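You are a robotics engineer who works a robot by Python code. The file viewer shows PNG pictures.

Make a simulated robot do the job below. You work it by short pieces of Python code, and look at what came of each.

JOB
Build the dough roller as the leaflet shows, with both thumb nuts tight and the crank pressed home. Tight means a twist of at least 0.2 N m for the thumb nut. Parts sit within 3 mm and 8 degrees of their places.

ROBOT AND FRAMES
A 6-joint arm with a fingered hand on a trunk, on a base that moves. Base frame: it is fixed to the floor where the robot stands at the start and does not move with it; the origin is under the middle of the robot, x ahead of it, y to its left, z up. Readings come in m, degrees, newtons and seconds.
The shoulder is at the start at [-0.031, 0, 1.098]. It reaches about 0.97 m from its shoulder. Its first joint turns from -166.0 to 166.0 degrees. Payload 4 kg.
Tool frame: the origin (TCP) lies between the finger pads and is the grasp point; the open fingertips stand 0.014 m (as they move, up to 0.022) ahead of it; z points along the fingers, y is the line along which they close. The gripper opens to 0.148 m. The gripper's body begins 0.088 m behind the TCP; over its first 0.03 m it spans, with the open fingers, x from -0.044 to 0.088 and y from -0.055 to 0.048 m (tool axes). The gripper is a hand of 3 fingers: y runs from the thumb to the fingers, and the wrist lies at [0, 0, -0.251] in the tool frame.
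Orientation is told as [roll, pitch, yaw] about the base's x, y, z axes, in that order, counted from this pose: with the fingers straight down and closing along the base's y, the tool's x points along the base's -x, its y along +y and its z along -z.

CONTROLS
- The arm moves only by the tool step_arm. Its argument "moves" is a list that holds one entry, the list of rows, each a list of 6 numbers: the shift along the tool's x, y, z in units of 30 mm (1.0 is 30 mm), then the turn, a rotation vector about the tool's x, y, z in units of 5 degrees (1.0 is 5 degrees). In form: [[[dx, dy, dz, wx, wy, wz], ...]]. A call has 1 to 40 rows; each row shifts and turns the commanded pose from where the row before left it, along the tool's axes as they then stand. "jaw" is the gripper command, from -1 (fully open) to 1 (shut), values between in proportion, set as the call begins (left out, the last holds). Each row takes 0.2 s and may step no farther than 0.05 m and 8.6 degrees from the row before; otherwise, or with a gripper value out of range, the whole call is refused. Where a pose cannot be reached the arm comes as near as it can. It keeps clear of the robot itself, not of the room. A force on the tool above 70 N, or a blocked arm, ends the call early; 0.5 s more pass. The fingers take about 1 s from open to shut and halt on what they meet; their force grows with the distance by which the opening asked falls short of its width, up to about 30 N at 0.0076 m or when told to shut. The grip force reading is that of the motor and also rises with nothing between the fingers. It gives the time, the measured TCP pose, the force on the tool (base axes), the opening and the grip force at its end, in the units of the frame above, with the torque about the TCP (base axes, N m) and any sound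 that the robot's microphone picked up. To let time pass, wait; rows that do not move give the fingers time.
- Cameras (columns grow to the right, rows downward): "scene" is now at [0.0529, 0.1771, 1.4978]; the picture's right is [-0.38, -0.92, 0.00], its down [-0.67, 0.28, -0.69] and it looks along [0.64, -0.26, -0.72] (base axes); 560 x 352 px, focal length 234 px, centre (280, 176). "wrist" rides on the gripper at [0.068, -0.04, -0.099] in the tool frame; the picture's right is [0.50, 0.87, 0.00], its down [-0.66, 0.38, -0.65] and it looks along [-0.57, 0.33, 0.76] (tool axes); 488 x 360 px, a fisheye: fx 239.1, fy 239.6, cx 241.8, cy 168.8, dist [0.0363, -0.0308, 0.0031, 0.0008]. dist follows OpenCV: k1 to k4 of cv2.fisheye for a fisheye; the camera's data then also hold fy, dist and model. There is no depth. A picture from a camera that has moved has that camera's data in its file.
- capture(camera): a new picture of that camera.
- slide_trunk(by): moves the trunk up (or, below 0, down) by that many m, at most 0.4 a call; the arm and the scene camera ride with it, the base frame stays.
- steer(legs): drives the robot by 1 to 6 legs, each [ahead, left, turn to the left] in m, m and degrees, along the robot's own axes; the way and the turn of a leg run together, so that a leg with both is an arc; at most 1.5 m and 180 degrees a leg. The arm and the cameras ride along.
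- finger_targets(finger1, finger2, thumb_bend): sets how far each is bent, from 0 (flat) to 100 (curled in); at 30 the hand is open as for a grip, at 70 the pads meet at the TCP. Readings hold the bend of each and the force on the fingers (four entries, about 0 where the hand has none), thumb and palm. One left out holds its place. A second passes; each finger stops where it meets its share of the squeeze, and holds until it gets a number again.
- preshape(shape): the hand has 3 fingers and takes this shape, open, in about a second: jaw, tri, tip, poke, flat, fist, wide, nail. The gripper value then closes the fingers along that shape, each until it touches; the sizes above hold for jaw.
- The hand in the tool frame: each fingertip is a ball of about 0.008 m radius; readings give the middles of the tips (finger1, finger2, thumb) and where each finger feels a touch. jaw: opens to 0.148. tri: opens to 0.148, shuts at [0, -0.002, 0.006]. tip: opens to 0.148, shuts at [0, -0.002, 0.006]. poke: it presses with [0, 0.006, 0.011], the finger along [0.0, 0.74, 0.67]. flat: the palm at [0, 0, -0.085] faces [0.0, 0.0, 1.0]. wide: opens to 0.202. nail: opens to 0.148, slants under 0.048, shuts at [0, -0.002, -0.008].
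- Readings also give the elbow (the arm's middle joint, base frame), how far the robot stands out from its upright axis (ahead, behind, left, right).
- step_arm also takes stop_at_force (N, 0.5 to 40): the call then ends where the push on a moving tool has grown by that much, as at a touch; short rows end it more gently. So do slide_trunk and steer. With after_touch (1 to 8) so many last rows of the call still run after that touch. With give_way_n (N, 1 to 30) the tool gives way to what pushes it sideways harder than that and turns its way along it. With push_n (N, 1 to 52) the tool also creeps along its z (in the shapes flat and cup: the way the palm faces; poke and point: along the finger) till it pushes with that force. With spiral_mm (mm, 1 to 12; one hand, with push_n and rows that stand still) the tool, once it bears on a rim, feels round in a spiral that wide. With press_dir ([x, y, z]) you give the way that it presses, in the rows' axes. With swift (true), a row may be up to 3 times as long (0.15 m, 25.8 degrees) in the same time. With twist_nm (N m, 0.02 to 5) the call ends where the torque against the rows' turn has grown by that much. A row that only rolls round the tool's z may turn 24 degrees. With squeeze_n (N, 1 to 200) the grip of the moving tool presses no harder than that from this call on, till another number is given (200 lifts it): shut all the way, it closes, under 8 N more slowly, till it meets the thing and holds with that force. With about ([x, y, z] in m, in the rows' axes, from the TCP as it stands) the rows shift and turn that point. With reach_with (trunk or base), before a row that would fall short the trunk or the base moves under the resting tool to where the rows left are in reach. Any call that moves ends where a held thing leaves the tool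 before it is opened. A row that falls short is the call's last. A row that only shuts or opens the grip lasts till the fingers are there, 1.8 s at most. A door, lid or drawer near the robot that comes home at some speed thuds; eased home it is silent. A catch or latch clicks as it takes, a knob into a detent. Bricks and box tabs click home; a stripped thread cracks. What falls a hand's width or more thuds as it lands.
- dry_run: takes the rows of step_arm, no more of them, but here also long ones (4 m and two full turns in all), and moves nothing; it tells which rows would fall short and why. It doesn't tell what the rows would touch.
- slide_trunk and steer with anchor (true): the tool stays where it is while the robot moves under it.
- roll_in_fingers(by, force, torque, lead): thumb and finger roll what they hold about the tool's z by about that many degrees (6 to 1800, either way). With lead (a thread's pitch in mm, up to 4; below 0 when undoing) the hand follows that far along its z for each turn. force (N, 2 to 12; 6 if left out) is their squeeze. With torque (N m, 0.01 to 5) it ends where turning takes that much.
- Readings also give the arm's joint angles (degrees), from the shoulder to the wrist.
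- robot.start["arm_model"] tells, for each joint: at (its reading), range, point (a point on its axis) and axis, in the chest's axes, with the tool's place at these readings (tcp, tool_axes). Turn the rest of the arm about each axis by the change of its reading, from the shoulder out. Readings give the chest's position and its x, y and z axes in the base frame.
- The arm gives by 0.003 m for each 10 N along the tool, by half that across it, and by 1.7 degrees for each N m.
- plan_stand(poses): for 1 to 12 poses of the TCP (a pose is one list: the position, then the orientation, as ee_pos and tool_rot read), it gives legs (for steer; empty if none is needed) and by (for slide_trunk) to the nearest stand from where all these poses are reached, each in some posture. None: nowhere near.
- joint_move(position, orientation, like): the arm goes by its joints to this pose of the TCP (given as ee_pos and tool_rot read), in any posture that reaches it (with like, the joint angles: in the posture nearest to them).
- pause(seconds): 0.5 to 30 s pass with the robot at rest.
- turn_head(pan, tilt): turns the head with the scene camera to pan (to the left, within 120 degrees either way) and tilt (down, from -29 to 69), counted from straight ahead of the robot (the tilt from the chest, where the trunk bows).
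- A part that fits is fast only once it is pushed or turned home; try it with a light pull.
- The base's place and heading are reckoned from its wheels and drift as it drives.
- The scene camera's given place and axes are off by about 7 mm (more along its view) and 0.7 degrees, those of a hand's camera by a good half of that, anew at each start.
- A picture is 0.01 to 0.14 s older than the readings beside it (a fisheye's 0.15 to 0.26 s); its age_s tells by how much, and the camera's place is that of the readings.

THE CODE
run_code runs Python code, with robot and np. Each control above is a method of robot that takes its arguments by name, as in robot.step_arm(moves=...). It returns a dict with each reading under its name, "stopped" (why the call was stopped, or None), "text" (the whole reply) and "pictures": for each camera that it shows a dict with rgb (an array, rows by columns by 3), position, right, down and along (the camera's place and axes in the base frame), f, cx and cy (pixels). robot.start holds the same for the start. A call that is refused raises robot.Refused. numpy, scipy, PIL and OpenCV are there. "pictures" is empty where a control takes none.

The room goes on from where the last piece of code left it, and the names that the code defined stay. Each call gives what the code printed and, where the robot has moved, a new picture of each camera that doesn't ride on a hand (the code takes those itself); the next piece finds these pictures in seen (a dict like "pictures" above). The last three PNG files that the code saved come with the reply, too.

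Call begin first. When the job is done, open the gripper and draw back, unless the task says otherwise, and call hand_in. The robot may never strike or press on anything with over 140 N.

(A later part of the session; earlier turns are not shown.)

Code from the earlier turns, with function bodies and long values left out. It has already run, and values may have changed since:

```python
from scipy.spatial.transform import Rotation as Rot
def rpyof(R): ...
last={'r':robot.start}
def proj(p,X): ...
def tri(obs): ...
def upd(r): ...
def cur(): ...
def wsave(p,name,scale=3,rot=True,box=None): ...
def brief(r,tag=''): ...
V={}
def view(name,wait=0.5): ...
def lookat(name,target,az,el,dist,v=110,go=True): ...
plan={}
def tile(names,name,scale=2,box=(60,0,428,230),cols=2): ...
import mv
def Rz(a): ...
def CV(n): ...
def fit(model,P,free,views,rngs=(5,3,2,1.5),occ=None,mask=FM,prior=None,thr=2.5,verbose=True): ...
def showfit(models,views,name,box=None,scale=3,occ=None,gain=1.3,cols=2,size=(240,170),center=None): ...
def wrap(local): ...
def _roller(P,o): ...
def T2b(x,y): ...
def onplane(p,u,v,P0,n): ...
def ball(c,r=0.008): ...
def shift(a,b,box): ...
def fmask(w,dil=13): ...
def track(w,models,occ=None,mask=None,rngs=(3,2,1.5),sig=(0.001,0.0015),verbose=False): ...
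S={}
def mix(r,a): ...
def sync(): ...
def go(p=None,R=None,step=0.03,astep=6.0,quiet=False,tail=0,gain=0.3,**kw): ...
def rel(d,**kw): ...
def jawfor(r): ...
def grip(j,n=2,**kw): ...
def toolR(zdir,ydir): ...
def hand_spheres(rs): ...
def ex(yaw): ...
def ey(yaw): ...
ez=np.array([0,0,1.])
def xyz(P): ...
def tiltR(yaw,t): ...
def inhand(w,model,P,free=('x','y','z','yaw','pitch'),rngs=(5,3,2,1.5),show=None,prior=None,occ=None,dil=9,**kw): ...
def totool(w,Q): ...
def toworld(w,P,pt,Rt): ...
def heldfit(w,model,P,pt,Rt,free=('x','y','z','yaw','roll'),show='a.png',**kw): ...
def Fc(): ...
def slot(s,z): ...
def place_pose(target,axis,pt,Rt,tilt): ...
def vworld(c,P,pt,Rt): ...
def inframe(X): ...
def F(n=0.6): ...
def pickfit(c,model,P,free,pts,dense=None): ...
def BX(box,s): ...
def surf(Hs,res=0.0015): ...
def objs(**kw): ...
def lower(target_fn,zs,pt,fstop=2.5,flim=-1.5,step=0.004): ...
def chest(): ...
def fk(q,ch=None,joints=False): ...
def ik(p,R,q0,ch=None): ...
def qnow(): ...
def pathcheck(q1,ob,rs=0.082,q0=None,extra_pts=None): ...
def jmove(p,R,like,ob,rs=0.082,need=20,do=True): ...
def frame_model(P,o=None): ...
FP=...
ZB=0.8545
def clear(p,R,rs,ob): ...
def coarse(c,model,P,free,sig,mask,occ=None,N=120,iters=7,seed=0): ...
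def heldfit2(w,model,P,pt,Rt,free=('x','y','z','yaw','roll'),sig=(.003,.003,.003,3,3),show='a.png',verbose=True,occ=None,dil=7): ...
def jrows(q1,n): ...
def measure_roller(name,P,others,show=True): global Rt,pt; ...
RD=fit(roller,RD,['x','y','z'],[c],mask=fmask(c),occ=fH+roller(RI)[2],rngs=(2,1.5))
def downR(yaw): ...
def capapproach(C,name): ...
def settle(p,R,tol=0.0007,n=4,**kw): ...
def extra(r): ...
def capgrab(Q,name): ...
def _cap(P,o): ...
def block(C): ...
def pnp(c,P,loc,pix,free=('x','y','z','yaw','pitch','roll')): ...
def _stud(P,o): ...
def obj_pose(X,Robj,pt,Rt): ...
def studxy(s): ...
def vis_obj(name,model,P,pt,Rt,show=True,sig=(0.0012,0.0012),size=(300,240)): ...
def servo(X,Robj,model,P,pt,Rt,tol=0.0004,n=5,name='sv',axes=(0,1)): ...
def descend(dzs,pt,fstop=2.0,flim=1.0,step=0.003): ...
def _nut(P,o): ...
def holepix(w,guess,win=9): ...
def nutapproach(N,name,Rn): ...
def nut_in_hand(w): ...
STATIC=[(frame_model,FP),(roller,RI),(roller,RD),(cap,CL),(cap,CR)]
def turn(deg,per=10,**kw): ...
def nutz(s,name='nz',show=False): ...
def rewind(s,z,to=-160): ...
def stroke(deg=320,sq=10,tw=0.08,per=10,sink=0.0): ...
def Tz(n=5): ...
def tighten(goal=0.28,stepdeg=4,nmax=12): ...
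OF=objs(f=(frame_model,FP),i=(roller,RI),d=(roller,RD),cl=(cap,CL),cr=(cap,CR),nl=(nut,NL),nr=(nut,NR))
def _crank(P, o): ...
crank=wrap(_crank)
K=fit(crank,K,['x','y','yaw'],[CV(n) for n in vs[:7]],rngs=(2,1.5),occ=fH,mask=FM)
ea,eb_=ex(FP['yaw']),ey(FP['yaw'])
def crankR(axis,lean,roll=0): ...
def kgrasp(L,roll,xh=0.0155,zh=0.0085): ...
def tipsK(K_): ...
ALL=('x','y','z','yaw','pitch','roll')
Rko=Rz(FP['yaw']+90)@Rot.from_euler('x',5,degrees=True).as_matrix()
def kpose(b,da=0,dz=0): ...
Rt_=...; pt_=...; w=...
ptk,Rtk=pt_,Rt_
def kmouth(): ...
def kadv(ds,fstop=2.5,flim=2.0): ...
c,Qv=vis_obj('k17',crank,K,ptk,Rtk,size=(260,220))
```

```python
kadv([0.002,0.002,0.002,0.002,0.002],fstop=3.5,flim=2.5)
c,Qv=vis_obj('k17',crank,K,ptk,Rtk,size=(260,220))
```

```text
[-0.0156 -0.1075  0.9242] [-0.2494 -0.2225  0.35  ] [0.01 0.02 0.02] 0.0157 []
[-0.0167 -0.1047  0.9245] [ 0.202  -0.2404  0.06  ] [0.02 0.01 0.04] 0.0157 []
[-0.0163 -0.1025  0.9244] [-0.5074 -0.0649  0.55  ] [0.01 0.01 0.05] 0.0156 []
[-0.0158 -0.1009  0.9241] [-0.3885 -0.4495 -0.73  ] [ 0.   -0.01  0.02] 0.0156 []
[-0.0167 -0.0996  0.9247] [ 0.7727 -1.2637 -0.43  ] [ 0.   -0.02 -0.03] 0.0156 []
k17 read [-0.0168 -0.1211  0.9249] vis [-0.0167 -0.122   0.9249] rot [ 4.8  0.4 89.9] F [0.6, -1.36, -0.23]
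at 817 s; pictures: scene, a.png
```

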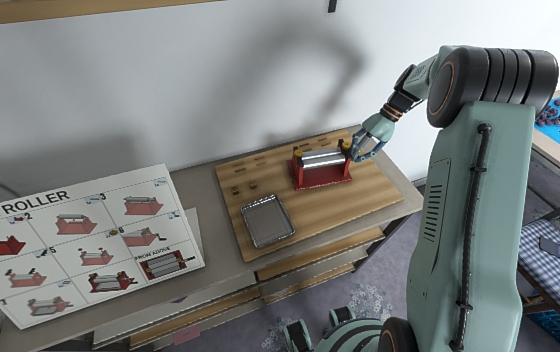

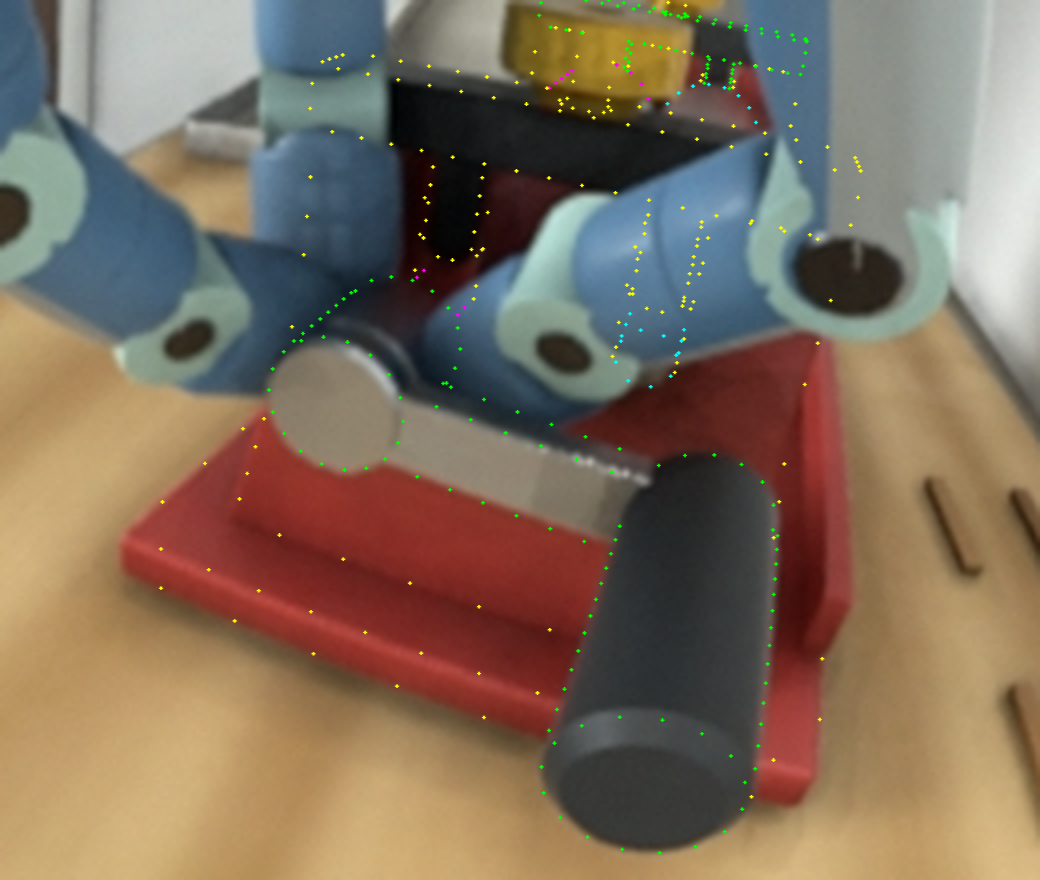

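```python
def kpress(ds,fstop,flim):
    for d in ds:
        r=rel(eb_*d,step=0.003,stop_at_force=fstop,gain=0.0,quiet=True)
        ex1={k:v for k,v in r.items() if 'sound' in k or 'hear' in k or 'micro' in k}
        f,t=F(); ex2={k:v for k,v in last['r'].items() if 'sound' in k or 'hear' in k or 'micro' in k}
        f=Rz(FP['yaw']).T@f; print(kmouth(),f.round(1),t,last['r']['gripper_width'],last['r']['finger forces'],extra(r),extra(last['r']),ex1,ex2)
        if r['stopped'] or -f[1]>flim: return False
    return True
kpress([0.001]*5,8,6)
print(last['r']['text'])
w=view('k18'); Q,pt_,Rt_=heldfit2(w,crank,K,ptk,Rtk,free=ALL,sig=(.001,.001,.001,2,2,2),dil=5,show=None,verbose=False)
print(pt_-ptk,np.degrees(Rot.from_matrix(Rtk.T@Rt_).as_rotvec()))
c,Qv=vis_obj('k18',crank,K,pt_,Rt_,size=(260,220))
```

```text
[-0.0156 -0.0981  0.9242] [-0.5 -1.3 -0.2] [0.05 0.03 0.  ] 0.0156 [0.0, 0.3, 0.0, 0.0, 14.9, 0.0] {} {} {} {}
[-0.0154 -0.0978  0.9243] [-1.1 -2.3 -0.3] [0.02 0.   0.  ] 0.0154 [0.1, 1.7, 0.0, 0.0, 14.9, 0.0] {} {} {} {}
[-0.0159 -0.0991  0.9255] [-1.2 -4.5 -0.2] [0.08 0.   0.01] 0.0155 [0.0, 3.2, 0.0, 0.1, 14.9, 0.0] {} {} {} {}
go err[-0.8 -3.4  1.1] t 820.9 pos [0.7012, -0.1853, 0.9368] rot [10.7, -27.5, 82.5] F [-0.6, -6.9, 0.8] T [-0.01, 0.0, -0.05] w 0.0155 gf 20.1 ff [0.0, 3.1, 0.1, 0.0, 15.7, 0.0]  {'heard': 'snap'}
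[-0.0158 -0.099   0.9259] [-1.5 -7.3  0.1] [ 0.   -0.01 -0.07] 0.0155 [0.0, 3.1, 0.0, 0.0, 15.9, 0.1] {'heard': 'snap'} {} {'heard': 'snap'} {}
clock: 821.5
ee_pos: [0.7012, -0.1853, 0.937]
tool_rot: [10.7, -27.5, 82.4]
force: [-1.2, -7.9, -0.2]
mean force: [-1.85, -7.23, 0.12]
ft_torque: [0.0, -0.01, -0.07]
gripper_width: 0.0155
gripper_force: 20.3
shape: jaw
bend: [71.0, 72.0, 60.0]
finger forces: [0.0, 3.1, 0.0, 0.0, 15.9, 0.1]
fingertips: [[0.0055, 0.0004, 0.0077], [-0.0044, -0.0011, 0.0047], [-0.0002, -0.025, 0.0047]]
touch: [-, [-0.0265, 0.0082, -0.0063], [0.0007, -0.0201, 0.0062]]
joint angles: [30.5, 40.3, 0.0, 76.7, 25.0, 78.8, 143.9]
elbow: [0.4763, -0.1385, 1.3199]
trunk travel left (down, up): [-0.249, 0.067]
robot x, y, heading: [0.2295, 0.0016, -0.0]
stands out: [0.557, 0.293, 0.349, 0.37]
chest position: [0.1732, -0.0007, 1.1022]
chest axes: [[0.988, 0.0002, -0.1543], [0.0, 1.0, 0.0007], [0.1543, -0.0007, 0.988]]
head pan, tilt: [-14.9, 52.1]
[ 0.0013  0.     -0.0006] [-0.9527  1.3474 -0.5705]
k18 read [-0.0158 -0.1219  0.926 ] vis [-0.0171 -0.1216  0.9252] rot [ 3.6  1.7 89. ] F [-1.7, -7.16, -0.02]
at 822 s; pictures: scene, a.png
```

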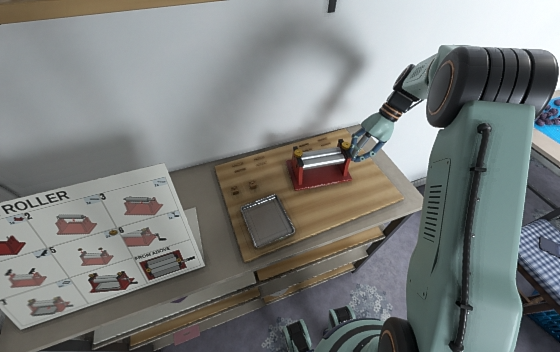

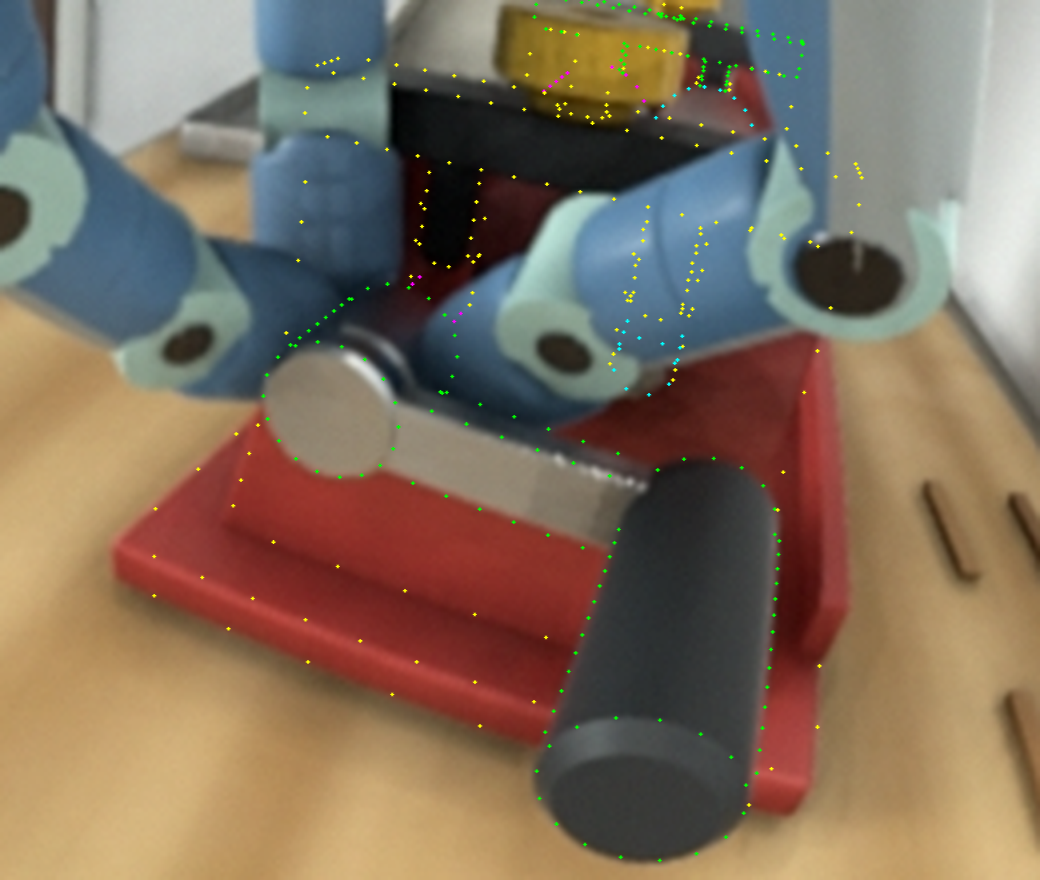

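```python
for d in [0.0015,0.0015,0.001,0.001,0.001,0.001,0.001,0.001]:
    r=rel(-eb_*d,step=0.003,gain=0.0,quiet=True); e1=extra(r)
    f,t=F(); f=Rz(FP['yaw']).T@f; print(kmouth(),f.round(1),t,last['r']['finger forces'],e1,extra(last['r']))
    if f[1]>2.0: break
w=view('k19'); Q,pt_,Rt_=heldfit2(w,crank,K,ptk,Rtk,free=ALL,sig=(.001,.001,.001,2,2,2),dil=5,show=None,verbose=False)
print(pt_-ptk,np.degrees(Rot.from_matrix(Rtk.T@Rt_).as_rotvec()))
c,Qv=vis_obj('k19',crank,K,pt_,Rt_,size=(260,220))
```

```text
[-0.0157 -0.0992  0.9259] [-1.1 -6.2  2.2] [ 0.03  0.   -0.07] [0.0, 1.7, 0.0, 0.1, 16.7, 0.1] {} {}
[-0.0153 -0.0997  0.9258] [-0.3 -3.6  0.4] [-0.03 -0.01 -0.07] [0.0, 0.3, 0.0, 0.0, 15.8, 0.0] {} {}
[-0.0153 -0.0999  0.9259] [-0.3 -1.5 -0.1] [ 0.   -0.01 -0.04] [0.0, 0.0, 0.1, 0.1, 15.7, 0.1] {} {}
[-0.016  -0.1001  0.926 ] [0.2 1.4 0.5] [0.03 0.   0.01] [0.0, 0.1, 0.0, 0.0, 15.6, 0.1] {} {}
[-0.015  -0.1001  0.9259] [0.2 1.4 0.4] [ 0.01  0.03 -0.02] [0.0, 0.0, 0.0, 0.1, 15.3, 0.1] {} {}
[-0.0175 -0.1014  0.9244] [0.7 2.4 0. ] [ 0.02 -0.01  0.03] [0.0, 0.0, 0.1, 0.1, 14.9, 0.0] {} {}
[ 0.0004 -0.      0.0003] [-0.7519  1.4684 -0.7604]
k19 read [-0.0175 -0.1232  0.9242] vis [-0.0174 -0.1236  0.925 ] rot [ 3.8  1.8 88.8] F [1.18, 2.46, 0.2]
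at 830 s; pictures: scene, a.png
```

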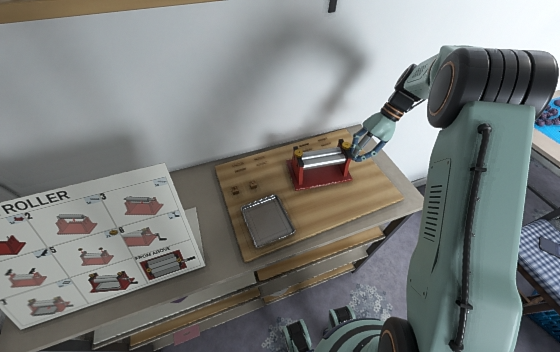

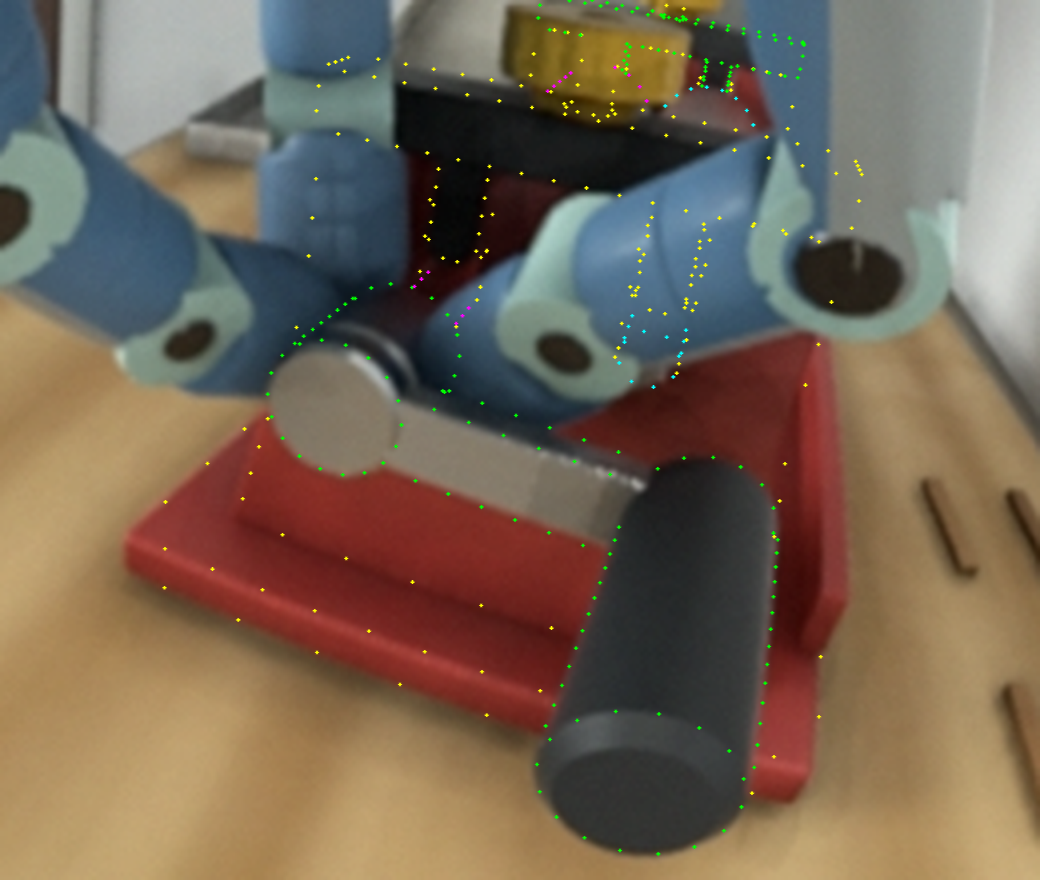

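```python
r=rel(eb_*0.0015,step=0.003,gain=0.0,quiet=True); print(F(),kmouth())
r=upd(robot.finger_targets(finger1=69,finger2=70,thumb_bend=55)); brief(r); print(r['fingertips'],r.get('touch'))
w=view('k20',wait=1.0); wsave(w,'b.png',2)
p_,R_=cur()
rel(R_[:,1]*0.002-eb_*0.001,quiet=True); print(F(),last['r'].get('touch'))
r=rel(-R_[:,2]*0.02,step=0.004,stop_at_force=4)
if not r['stopped']: rel(-R_[:,2]*0.04,step=0.015)
w=view('k21',wait=1.0); wsave(w,'a.png',2)
```

```text
(array([-0.23,  0.07,  2.59]), array([ 0.01, -0.01, -0.01])) [-0.0174 -0.1009  0.9244]
 t 832.0 pos [0.7022, -0.1869, 0.9363] rot [10.7, -27.5, 82.6] F [0.5, -1.6, 0.0] T [0.0, -0.02, 0.03] w 0.026 gf 0.6 ff [0.0, 1.5, 0.1, 0.1, 0.0, 0.1]  
[[0.0096, 0.0048, 0.0057], [-0.0074, 0.0052, 0.0068], [-0.0002, -0.0347, 0.0054]] [None, [-0.0297, 0.0139, -0.0049], None]
(array([ 0.01, -0.08, -0.05]), array([-0.01,  0.03,  0.  ])) None
go err[ 2.  -0.8  0.7] t 835.7 pos [0.704, -0.1982, 0.9542] rot [10.7, -27.5, 82.6] F [-0.4, 0.0, 1.3] T [0.01, 0.01, -0.05] w 0.0263 gf 0.0 ff [0.0, 0.0, 0.1, 0.0, 0.1, 0.1]  
go err[-0.4  0.  -0.3] t 836.8 pos [0.7072, -0.2166, 0.9883] rot [10.7, -27.4, 82.4] F [-0.3, 0.1, 0.1] T [0.02, 0.0, 0.01] w 0.0263 gf 0.1 ff [0.1, 0.0, 0.1, 0.0, 0.0, 0.0]
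at 838 s; pictures: scene, b.png, a.png
```

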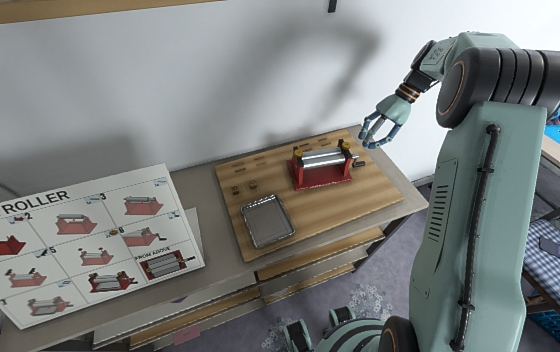

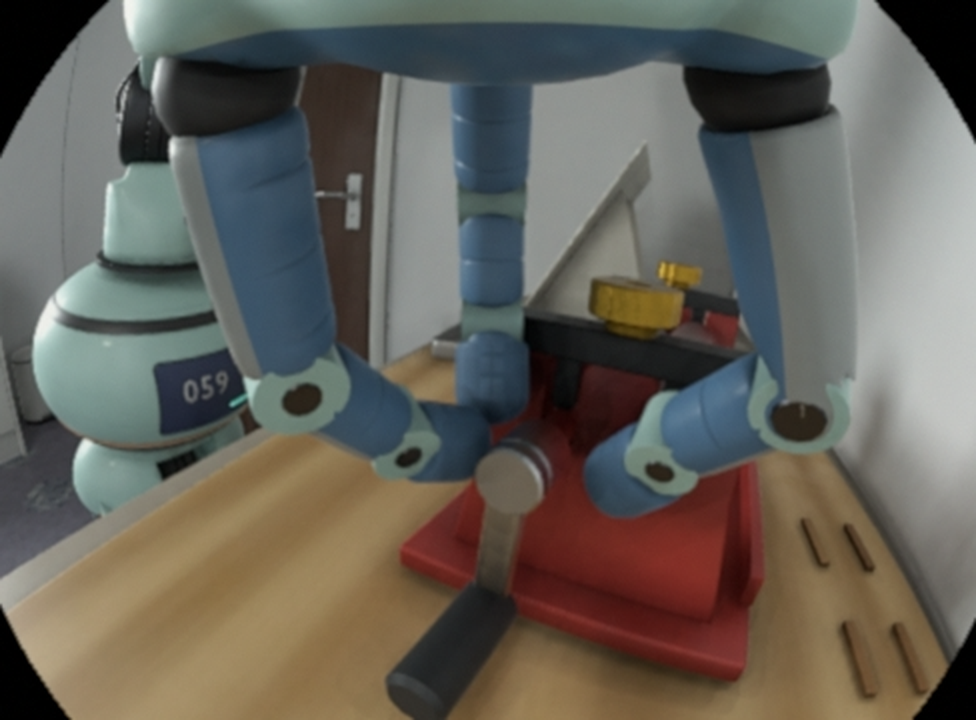

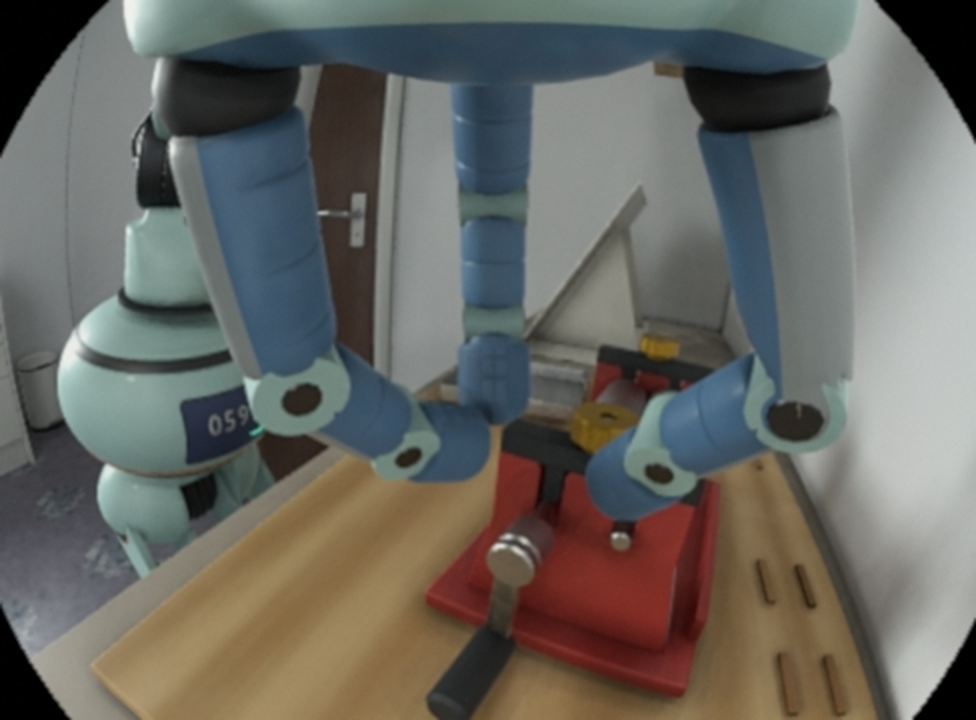

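```python
print({k:(v[0].round(3),rpyof(v[1]).round(0)) for k,v in plan.items()})
T0=np.array([0.59,0.14,0.862])
good=[]
for n,w in V.items():
    try:
        c=CV(n); q=proj(c,T0)[0]; d=np.linalg.norm(c['position']-T0)
        if 40<q[0]<450 and 20<q[1]<300 and d<0.36: good.append((n,q.round(),round(d,2)))
    except Exception as e: pass
print(good)
tile([g[0] for g in good[:6]],'a.png',scale=1.5,box=(0,0,488,360),cols=3)
```

```text
{'a1': (array([ 0.723, -0.076,  1.013]), array([  2.,  -3., -30.])), 'a2': (array([ 0.711, -0.023,  1.02 ]), array([  7., -11., -76.])), 'a3': (array([ 0.713, -0.129,  1.02 ]), array([  7., -11.,  14.])), 'a4': (array([ 0.753, -0.149,  1.02 ]), array([  7., -11.,  49.])), 'a5': (array([ 0.751, -0.001,  1.02 ]), array([   7.,  -11., -111.])), 'a6': (array([0.763, 0.149, 0.948]), array([  2.,  -3., -30.])), 'a7': (array([0.75 , 0.101, 0.986]), array([ 4., -7., 20.])), 'a8': (array([ 0.573, -0.151,  0.948]), array([  2.,  -3., -30.])), 'a9': (array([0.593, 0.139, 0.948]), array([  2.,  -3., -30.])), 'c1': (array([ 0.604, -0.082,  0.98 ]), array([ 27., -38., -40.])), 'c2': (array([ 0.626, -0.007,  0.995]), array([ 23., -34., -72.])), 'c3': (array([ 0.634, -0.166,  0.995]), array([ 23., -34.,   3.])), 'c4': (array([ 0.71 , -0.219,  0.999]), array([ 23., -34.,  43.])), 'c5': (array([ 0.751, -0.082,  1.037]), array([ -5.,   8., -30.])), 'd2': (array([ 0.649, -0.073,  0.991]), array([ 24., -35., -43.])), 'e1': (array([0.713, 0.129, 0.957]), array([ 14., -22.,  37.])), 'e2': (array([0.71 , 0.197, 0.952]), array([ 12., -20., -92.])), 'e3': (array([0.745, 0.159, 0.934]), array([  3.,  -5., -30.])), 'k_a': (array([0.74 , 0.115, 0.953]), array([  6., -10., 159.])), 'k_b': (array([0.764, 0.119, 0.944]), array([   7.,  -12., -151.])), 'k_c': (array([0.757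, 0.113, 0.936]), array([  7., -12., -91.])), 'k_d': (array([0.765, 0.109, 0.936]), array([  4.,  -6., -30.]))}
[('a0', array([343., 107.]), np.float64(0.34)), ('a9', array([243.,  84.]), np.float64(0.2)), ('a10', array([373.,  87.]), np.float64(0.27)), ('f0.3', array([408.,  98.]), np.float64(0.3)), ('f0.8', array([408.,  98.]), np.float64(0.3)), ('tip', array([408.,  98.]), np.float64(0.3)), ('nail', array([408.,  98.]), np.float64(0.3)), ('t0', array([408.,  96.]), np.float64(0.3)), ('t1', array([408.,  97.]), np.float64(0.3)), ('t2', array([406.,  97.]), np.float64(0.3)), ('t3', array([408.,  98.]), np.float64(0.3)), ('t4', array([407.,  96.]), np.float64(0.3)), ('t5', array([408.,  97.]), np.float64(0.3)), ('t6', array([413.,  82.]), np.float64(0.3)), ('t7', array([408.,  98.]), np.float64(0.3)), ('t8', array([409.,  97.]), np.float64(0.3)), ('t9', array([407.,  98.]), np.float64(0.3)), ('m6', array([323., 201.]), np.float64(0.35)), ('m7', array([323., 202.]), np.float64(0.35)), ('m8', array([227., 219.]), np.float64(0.35)), ('m9', array([228., 218.]), np.float64(0.35)), ('m10', array([53., 72.]), np.float64(0.3)), ('k_a', array([201., 176.]), np.float64(0.3)), ('k_b', array([ 95., 137.]), np.float64(0.28))]
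at 838 s; pictures: none, as the robot has not moved
```

```python
OF2=dict(OF)
go([0.62,-0.2,1.02],S['R'],step=0.03)
go([0.60,-0.1,1.02],downR(20),step=0.03,astep=8)
grip(-1,5,squeeze_n=200)
for n,az,el,d in [('t_a',0,65,0.19),('t_b',70,55,0.19),('t_c',-60,55,0.19)]:
    plan[n]=lookat(n,T0,az,el,d,v=200); print(ik(*plan[n],qnow()),clear(*plan[n],0.082,OF))
```

```text
go err[-2.9  0.6  1.2] t 839.0 pos [0.6171, -0.1994, 1.0212] rot [11.0, -27.7, 82.2] F [0.4, -0.4, 0.3] T [-0.01, 0.0, -0.04] w 0.0263 gf 0.1 ff [0.1, 0.0, 0.1, 0.0, 0.0, 0.0]  
go err[  9.6 -55.3  -1. ] t 840.4 pos [0.6096, -0.1553, 1.019] rot [9.6, -13.7, 53.6] F [0.2, -0.1, 0.9] T [0.01, 0.01, 0.0] w 0.0263 gf 0.0 ff [0.0, 0.1, 0.0, 0.0, 0.0, 0.1]  {'out of reach, approached as far as the arm can': 'row 5 (row 5: joint 6 at its end (1 is at the shoulder); short by 0.01 m and 7.0 degrees)'}
grip t 842.5 pos [0.6096, -0.1551, 1.019] rot [9.8, -13.8, 53.8] F [0.2, -0.5, 0.2] T [0.01, -0.01, 0.0] w 0.1469 gf 0.0 ff [0.0, 0.0, 0.0, 0.1, 0.0, 0.0]  
   tips [[0.0714, 0.0406, 0.0057], [-0.0709, 0.0409, 0.0063], [-0.0001, -0.0817, 0.006]]
t_a [0.5428 0.1389 0.9137] [-12.  20. -32.] tipz [0.925 0.876 0.924] wall 0.27 wrist [0.64 0.14 1.14] would fall short: row 1, 2, 3, 4, 5 (row 1: joint 6 at its end (1 is at the shoulder); short by 0.063 m and 18.0 degrees; another posture of the arm reaches the last pose; with reach_with the robot looks for a place from which the rows are in reach)
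(array([-27.8,  19.7,   0. , 118.9, 164. , -50.8, 157.2]), 68.67) {'f': (121.3, 28), 'i': (173.0, 19), 'd': (151.1, 19), 'cl': (133.3, 45), 'cr': (263.1, 45), 'nl': (149.2, 45), 'nr': (270.5, 45), 'board': 11.0, 'wall': 201.4}
t_b [0.5721 0.0875 0.9047] [-7. 11. 39.] tipz [0.909 0.88  0.908] wall 0.298 wrist [0.59 0.14 1.15] would fall short: row 1, 2, 3 (row 1: joint 6 at its end (1 is at the shoulder); short by 0.086 m and 11.0 degrees; another posture of the arm reaches the last pose; with reach_with the robot looks for a place from which the rows are in reach)
(array([-20.7,  17.2,   0. , 122. , 160.3, -42.9,  86.4]), 0.0) {'f': (54.4, 44), 'i': (109.3, 44), 'd': (78.5, 44), 'cl': (70.7, 39), 'cr': (179.9, 44), 'nl': (100.7, 38), 'nr': (194.1, 44), 'board': 15.5, 'wall': 251.8}
t_c [0.5613 0.1875 0.9047] [ -7.  11. -91.] tipz [0.909 0.88  0.908] wall 0.299 wrist [0.59 0.14 1.15] would fall short: row 1, 2, 3, 4, 5, 6, 7, 8 (row 1: joint 6 at its end (1 is at the shoulder); short by 0.044 m and 18.0 degrees; another posture of the arm reaches the last pose; with reach_with the robot looks for a place from which the rows are in reach)
(array([-21.2,  15.1,   0. , 127.8, 164. , -26.6, 172. ]), 176.58) {'f': (113.0, 29), 'i': (177.8, 23), 'd': (152.6, 23), 'cl': (142.0, 19), 'cr': (276.3, 21), 'nl': (164.7, 19), 'nr': (286.9, 19), 'board': 15.5, 'wall': 253.1}
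at 843 s; pictures: scene
```

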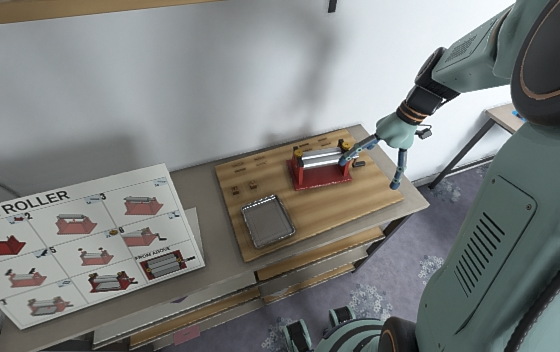

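```python
grip(0.3,3)
go([0.56,-0.08,1.03],downR(75),step=0.03,astep=8)
r=turn(-250,per=20); print(r['tool_rot'],r['joint angles'])
grip(-1,4)
for n,az,el,d in [('t_a',0,50,0.23),('t_b',70,48,0.23),('t_c',-60,48,0.23)]:
    plan[n]=lookat(n,T0,az,el,d,v=170); print(ik(*plan[n],qnow()),clear(*plan[n],0.082,OF))
```

```text
grip t 844.9 pos [0.6097, -0.1551, 1.019] rot [9.8, -13.8, 53.8] F [-0.2, -0.3, -0.4] T [-0.02, 0.0, 0.03] w 0.0523 gf 0.1 ff [0.1, 0.1, 0.0, 0.0, 0.0, 0.0]  
   tips [[0.029, 0.017, 0.0057], [-0.029, 0.0172, 0.0064], [0.0005, -0.0345, 0.0069]]
go err[ 16.4 -30.   -3.8] t 845.8 pos [0.5764, -0.11, 1.0262] rot [2.5, -6.6, 67.9] F [-0.1, 0.3, -0.3] T [-0.03, -0.01, 0.04] w 0.0517 gf 0.1 ff [0.1, 0.0, 0.0, 0.0, 0.0, 0.0]  {'out of reach, approached as far as the arm can': 'row 3 (row 3: joint 6 at its end (1 is at the shoulder); short by 0.013 m and 3.0 degrees)'}
turn t 848.9 pos [0.5784, -0.11, 1.0256] rot [5.2, 5.0, -41.4] F [0.2, -0.7, 0.0] T [0.0, 0.05, 0.01] w 0.0517 gf 0.1 ff [0.0, 0.0, 0.1, 0.1, 0.1, 0.0]  
   q6 -77.8 None
[5.2, 5.0, -41.4] [22.4, 2.3, 0.0, 117.6, 12.1, 55.5, -77.8]
grip t 850.6 pos [0.5784, -0.11, 1.0256] rot [5.2, 5.0, -41.6] F [0.5, 0.4, 0.0] T [0.03, 0.0, -0.01] w 0.1471 gf 0.1 ff [0.0, 0.0, 0.1, 0.1, 0.0, 0.0]  
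   tips [[0.0707, 0.0411, 0.006], [-0.0707, 0.0413, 0.0058], [0.0011, -0.0822, 0.0059]]
t_a [0.5183 0.1389 0.9391] [ -1.   1. -30.] tipz [0.934 0.932 0.934] wall 0.312 wrist [0.52 0.14 1.19] every row is in reach
(array([-24.7,   5.2,   0. , 132.5,  -5.7,  35.4, -30.8]), 0.0) {'f': (142.7, 29), 'i': (189.8, 29), 'd': (166.1, 29), 'cl': (155.3, 29), 'cr': (293.2, 28), 'nl': (176.1, 28), 'nr': (302.5, 27), 'board': 67.1, 'wall': 292.6}
t_b [0.5656 0.0698 0.9366] [ 0. -1. 40.] tipz [0.93  0.932 0.93 ] wall 0.307 wrist [0.56 0.07 1.19] every row is in reach
(array([ -10.9,    6.9,    0. ,  129.4,   -1.8,   34.4, -117.7]), 0.0) {'f': (69.3, 44), 'i': (110.7, 44), 'd': (78.4, 44), 'cl': (70.8, 43), 'cr': (163.1, 44), 'nl': (99.5, 41), 'nr': (178.4, 44), 'board': 65.5, 'wall': 284.8}
t_c [0.5519 0.2038 0.9366] [  0.  -1. -90.] tipz [0.93  0.932 0.93 ] wall 0.306 wrist [0.55 0.21 1.19] every row is in reach
(array([-32.2,  12.3,   0. , 122.5,  -9. ,  38.1,  39.1]), 0.0) {'f': (141.6, 29), 'i': (191.2, 29), 'd': (166.4, 29), 'cl': (154.6, 29), 'cr': (289.0, 29), 'nl': (176.8, 29), 'nr': (299.5, 29), 'board': 65.5, 'wall': 288.1}
at 851 s; pictures: scene
```

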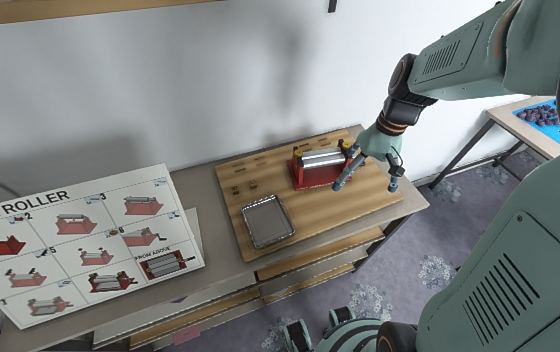

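```python
go([0.55,0.05,1.01],downR(-30),step=0.03)
for n in ('t_c','t_a','t_b'):
    go(*plan[n],step=0.03,astep=8); view(n,0.7)
    wsave(V[n],n+'.png',3,box=(60,20,428,300))
```

```text
go err[ 1.2  4.2 -0.3] t 852.2 pos [0.5512, 0.0542, 1.0097] rot [-0.4, -0.2, -30.4] F [0.2, 0.8, 0.5] T [-0.02, 0.02, -0.01] w 0.1471 gf 0.1 ff [0.0, 0.0, 0.0, 0.1, 0.1, 0.1]  
go err[-2.2 -3.2  1.3] t 854.5 pos [0.5497, 0.2006, 0.9379] rot [0.4, -0.3, -90.0] F [-0.3, 0.2, -1.3] T [0.0, 0.01, -0.01] w 0.1471 gf 0.0 ff [0.0, 0.1, 0.0, 0.0, 0.0, 0.0]  
go err[-0.2  1.  -1.1] t 857.1 pos [0.5181, 0.1399, 0.938] rot [-0.6, 1.2, -30.1] F [0.2, -0.3, -0.2] T [-0.01, -0.02, 0.01] w 0.1471 gf 0.0 ff [0.1, 0.1, 0.0, 0.0, 0.0, 0.0]  
go err[-0.2  1.3 -0.3] t 860.3 pos [0.5654, 0.0711, 0.9363] rot [0.5, -0.7, 39.9] F [-0.2, 0.0, 0.4] T [0.02, 0.01, -0.03] w 0.1471 gf 0.0 ff [0.0, 0.0, 0.0, 0.0, 0.0, 0.0]
at 861 s; pictures: scene, t_c.png, t_a.png, t_b.png
```

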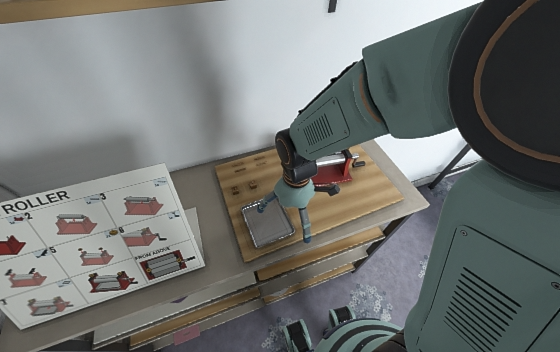

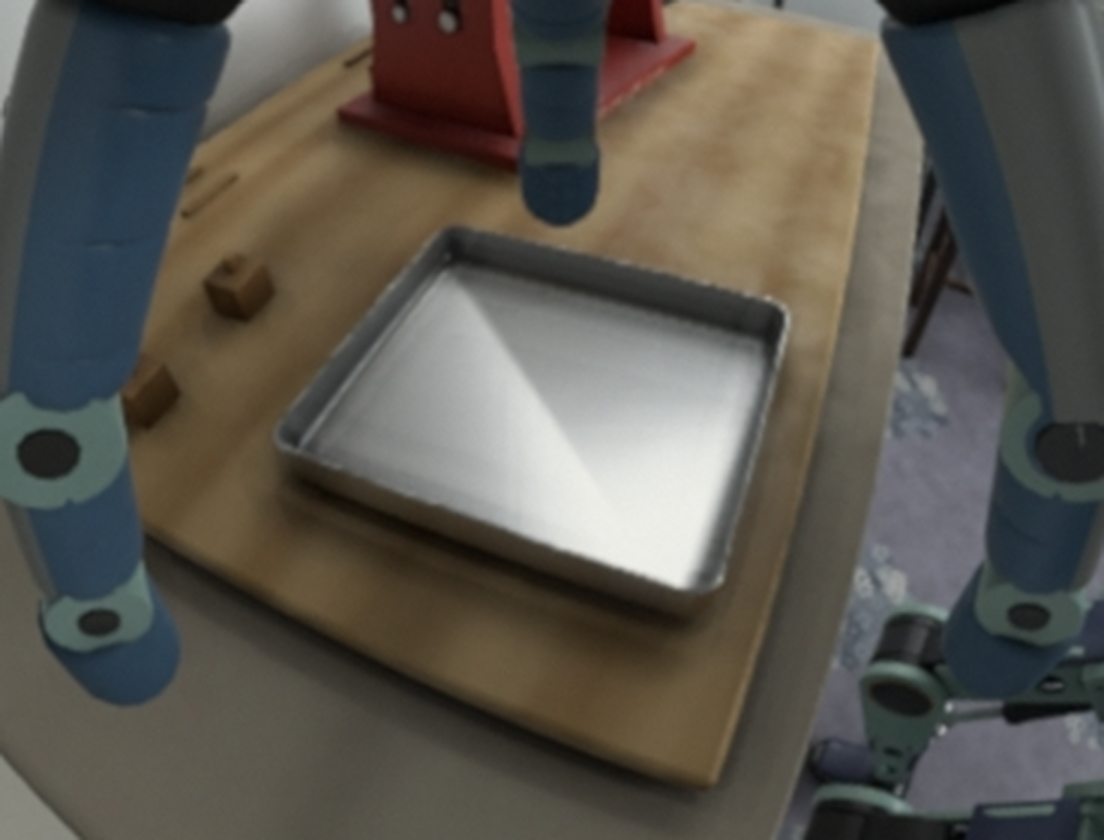

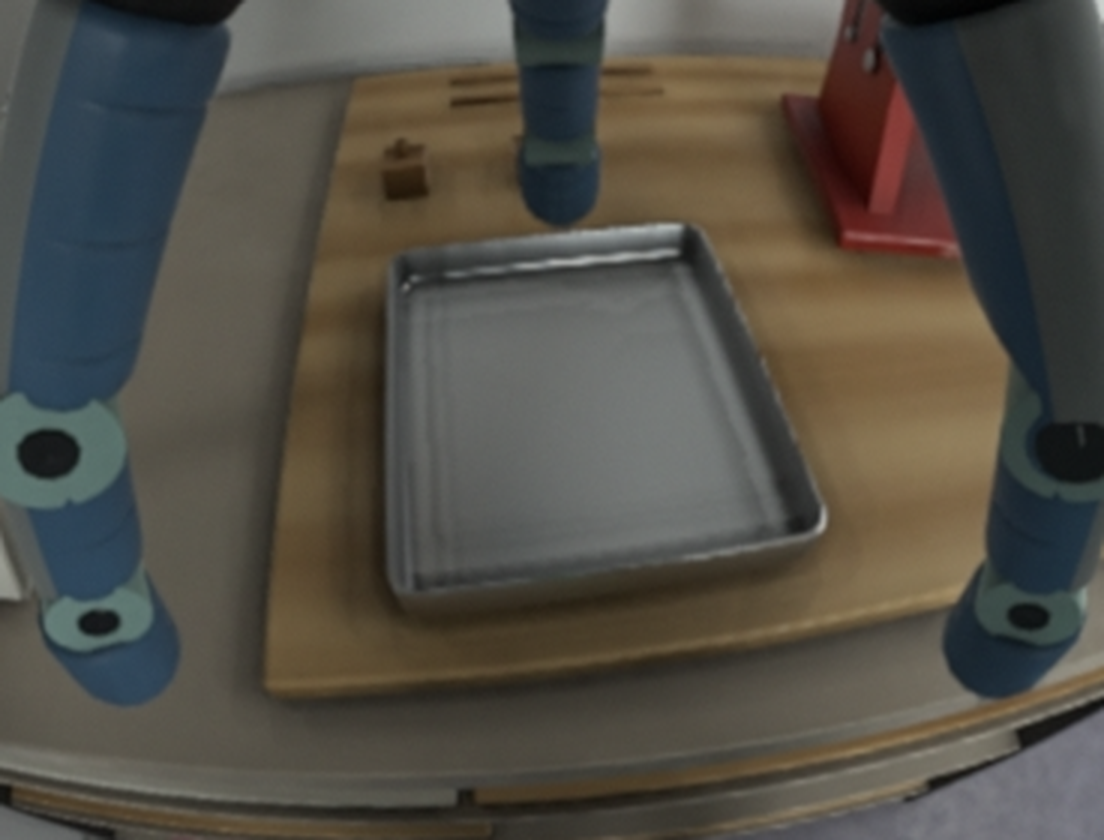

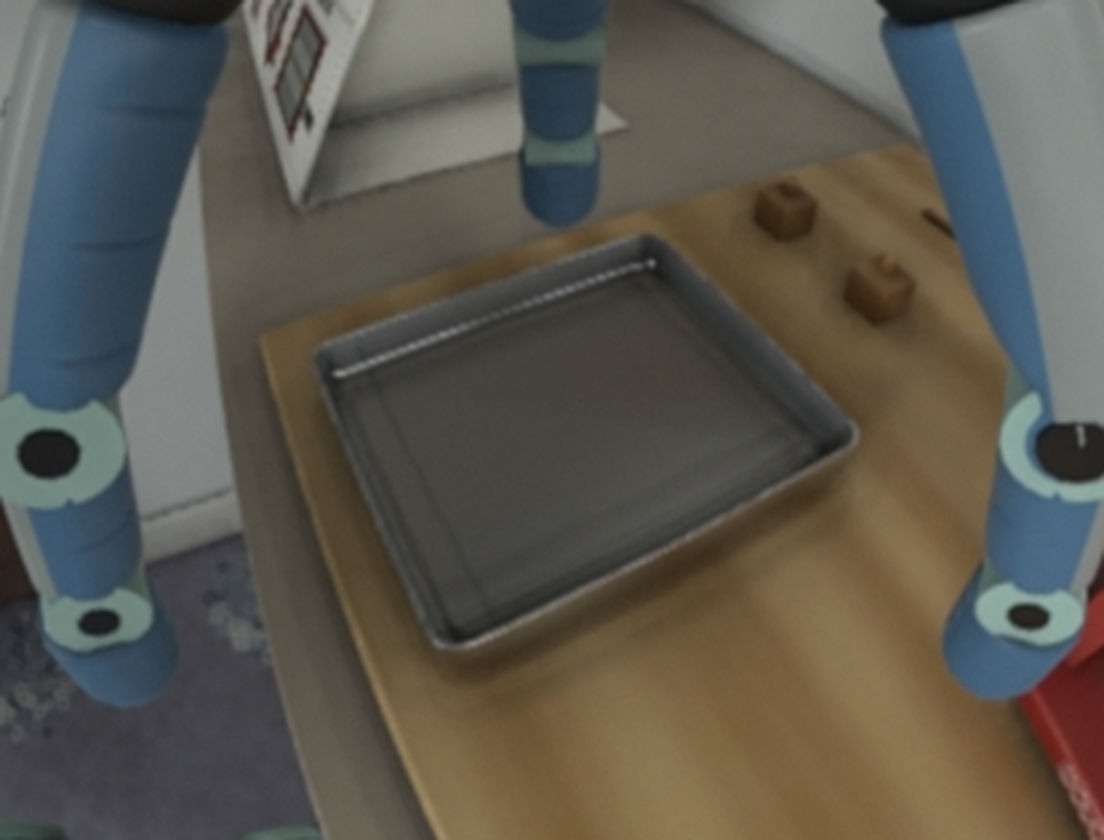

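```python
px=lambda x,y:(428-x/3-0.5,300-y/3-0.5)
cs={'bl':[(390,255),(650,234),(274,445)],'br':[(697,224),(858,440),(450,225)],'fr':[(827,530),(440,652),(790,308)],'fl':[(392,596),(312,352),(718,592)]}
CT={}
for k,v in cs.items():
    CT[k],e=tri([(CV(n),*px(*q)) for n,q in zip(('t_a','t_b','t_c'),v)]); print(k,CT[k],e)
def rrect(hx,hy,rc,z,n=14):
    L=[mv.seg((-hx+rc,s*hy,z),(hx-rc,s*hy,z),n,0.02) for s in(1,-1)]+[mv.seg((s*hx,-hy+rc,z),(s*hx,hy-rc,z),n,0.02) for s in(1,-1)]
    return L
def _tray(P,o):
    # local x: depth (short side), y: along the rollers (long side), z up from the underside
    hx,hy,h,rc,fl=[P[k] for k in('hx','hy','h','rc','fl')]
    L=rrect(hx,hy,rc,h)+rrect(hx-fl,hy-fl,rc,0.0008,8)
    Hs=[np.array([[sx*(hx-0.0006-f),sy*(hy-0.0006-f),z] for sx in(1,-1) for sy in(1,-1) for f,z in((fl,0.0),(0,h-0.0008))])]
    return L,Hs
tray=wrap(_tray)
C0=np.mean(list(CT.values()),0); dl=(CT['bl']-CT['fl']+CT['br']-CT['fr'])/2; ds=(CT['bl']-CT['br']+CT['fl']-CT['fr'])/2
print(C0,np.linalg.norm(dl),np.linalg.norm(ds),np.degrees(np.arctan2(dl[1],dl[0])),np.degrees(np.arctan2(ds[1],ds[0])))
TR=dict(x=C0[0],y=C0[1],z=ZB,yaw=np.degrees(np.arctan2(ds[1],ds[0])),hx=np.linalg.norm(ds)/2+0.002,hy=np.linalg.norm(dl)/2+0.002,h=C0[2]-ZB,rc=0.008,fl=0.001)
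TR=fit(tray,TR,['x','y','yaw','hx','hy','h'],['t_a','t_b','t_c'],rngs=(2.5,1.5,1.5))
showfit([(tray,TR)],['t_a','t_b','t_c'],'a.png',size=(240,190),scale=3,cols=2,gain=1.6)
```

```text
bl [0.6511 0.2023 0.8717] [[-0.8, -0.6], [0.5, 0.3], [0.9, 0.3]]
br [0.6668 0.0855 0.8729] [[-0.4, -0.5], [-0.3, 0.8], [0.0, -0.1]]
fr [0.533  0.0672 0.8728] [[-0.6, 0.0], [0.1, 0.4], [0.2, -0.3]]
fl [0.5165 0.1819 0.8731] [[-1.8, 0.4], [1.2, 0.4], [1.2, -0.9]]
[0.5918 0.1342 0.8726] 0.13561706061390366 0.11686735419091461 8.226024754207995 97.92082717719748
n [52, 61, 63] med px 0.34 {'x': '0.5927±0.0001', 'y': '0.1347±0.0001', 'yaw': '98.1542±0.1220', 'hx': '0.0591±0.0001', 'hy': '0.0700±0.0001', 'h': '0.0184±0.0001'}
at 861 s; pictures: a.png
```

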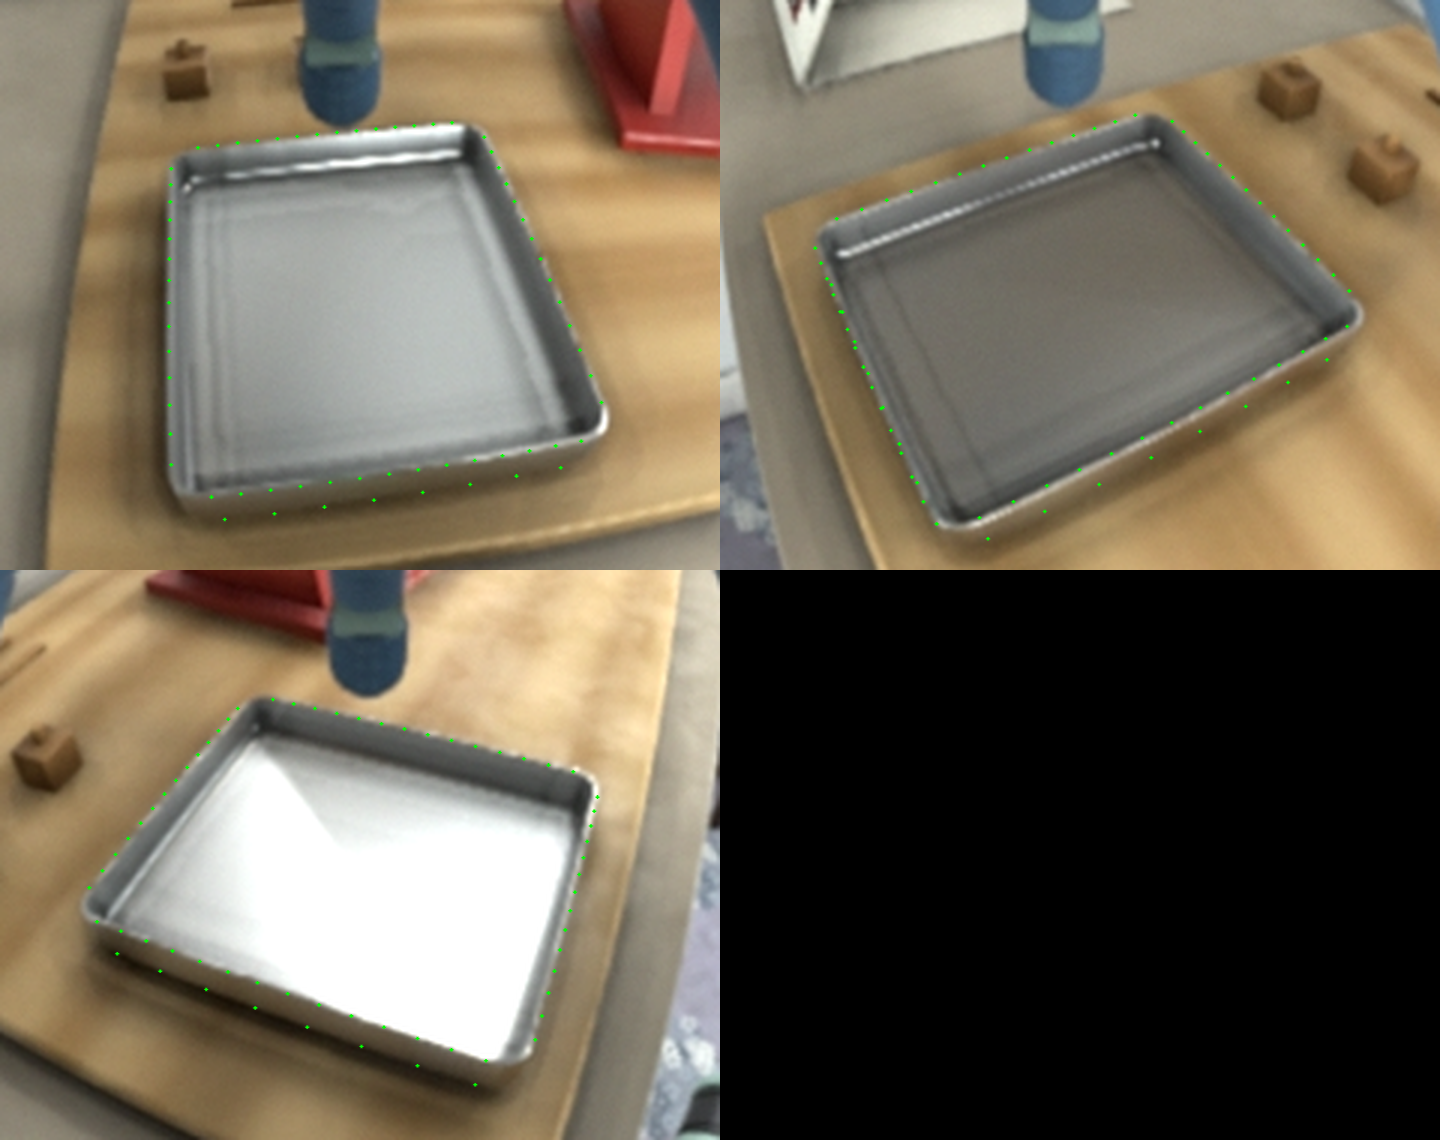

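```python
tx=ex(TR['yaw']); Wm=xyz(TR)-tx*(TR['hx']-0.001)
Rg=tiltR(TR['yaw'],8); pg=Wm+tx*0.0050+ez*0.018
print(pg,ik(pg,Rg,qnow()),clear(pg,Rg,0.022,OF))
grip(jawfor(0.022),4)
go(pg+[0,0,0.04],Rg,step=0.02); settle(pg+[0,0,0.018],Rg,step=0.01)
w=view('t_d'); T2=inhand(w,tray,TR,('x','y','yaw'),show='a.png',dil=5,rngs=(3,2,1.5)); print(tipsK(T2))
```

```text
[0.6002 0.0821 0.8725] (array([  -6.8,   19.6,    0. ,  124.2,   14.7,   28.4, -104.4]), 0.0) {'f': (62.6, 37), 'i': (116.9, 45), 'd': (90.5, 45), 'cl': (66.7, 45), 'cr': (184.6, 34), 'nl': (89.6, 45), 'nr': (195.9, 45), 'board': -0.9, 'wall': 245.3}
grip t 864.1 pos [0.5656, 0.0712, 0.9363] rot [0.4, -0.7, 39.8] F [0.6, 0.0, 0.9] T [0.01, 0.02, 0.01] w 0.027 gf 0.0 ff [0.0, 0.0, 0.0, 0.0, 0.0, 0.0]  
   tips [[0.0191, 0.0111, 0.0061], [-0.0181, 0.0106, 0.0069], [-0.0007, -0.0229, 0.0055]]
go err[1.7 0.  0.8] t 865.7 pos [0.6019, 0.0821, 0.9133] rot [8.0, -0.1, 8.0] F [0.0, 0.1, 0.4] T [-0.01, -0.03, 0.03] w 0.027 gf 0.1 ff [0.0, 0.0, 0.1, 0.0, 0.1, 0.1]  
settle err [1.1 0.5 1.1] [8.0, -0.2, 8.1] [0.3, 0.4, 0.9]
n [48] med px 0.31 {'x': '0.5940±0.0001', 'y': '0.1356±0.0001', 'yaw': '98.1262±0.1199'}
[[-0.0418  0.0196  0.0327]
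 [-0.0422 -0.0175  0.0316]
 [-0.0756 -0.0001  0.0285]]
at 869 s; pictures: scene, a.png
```

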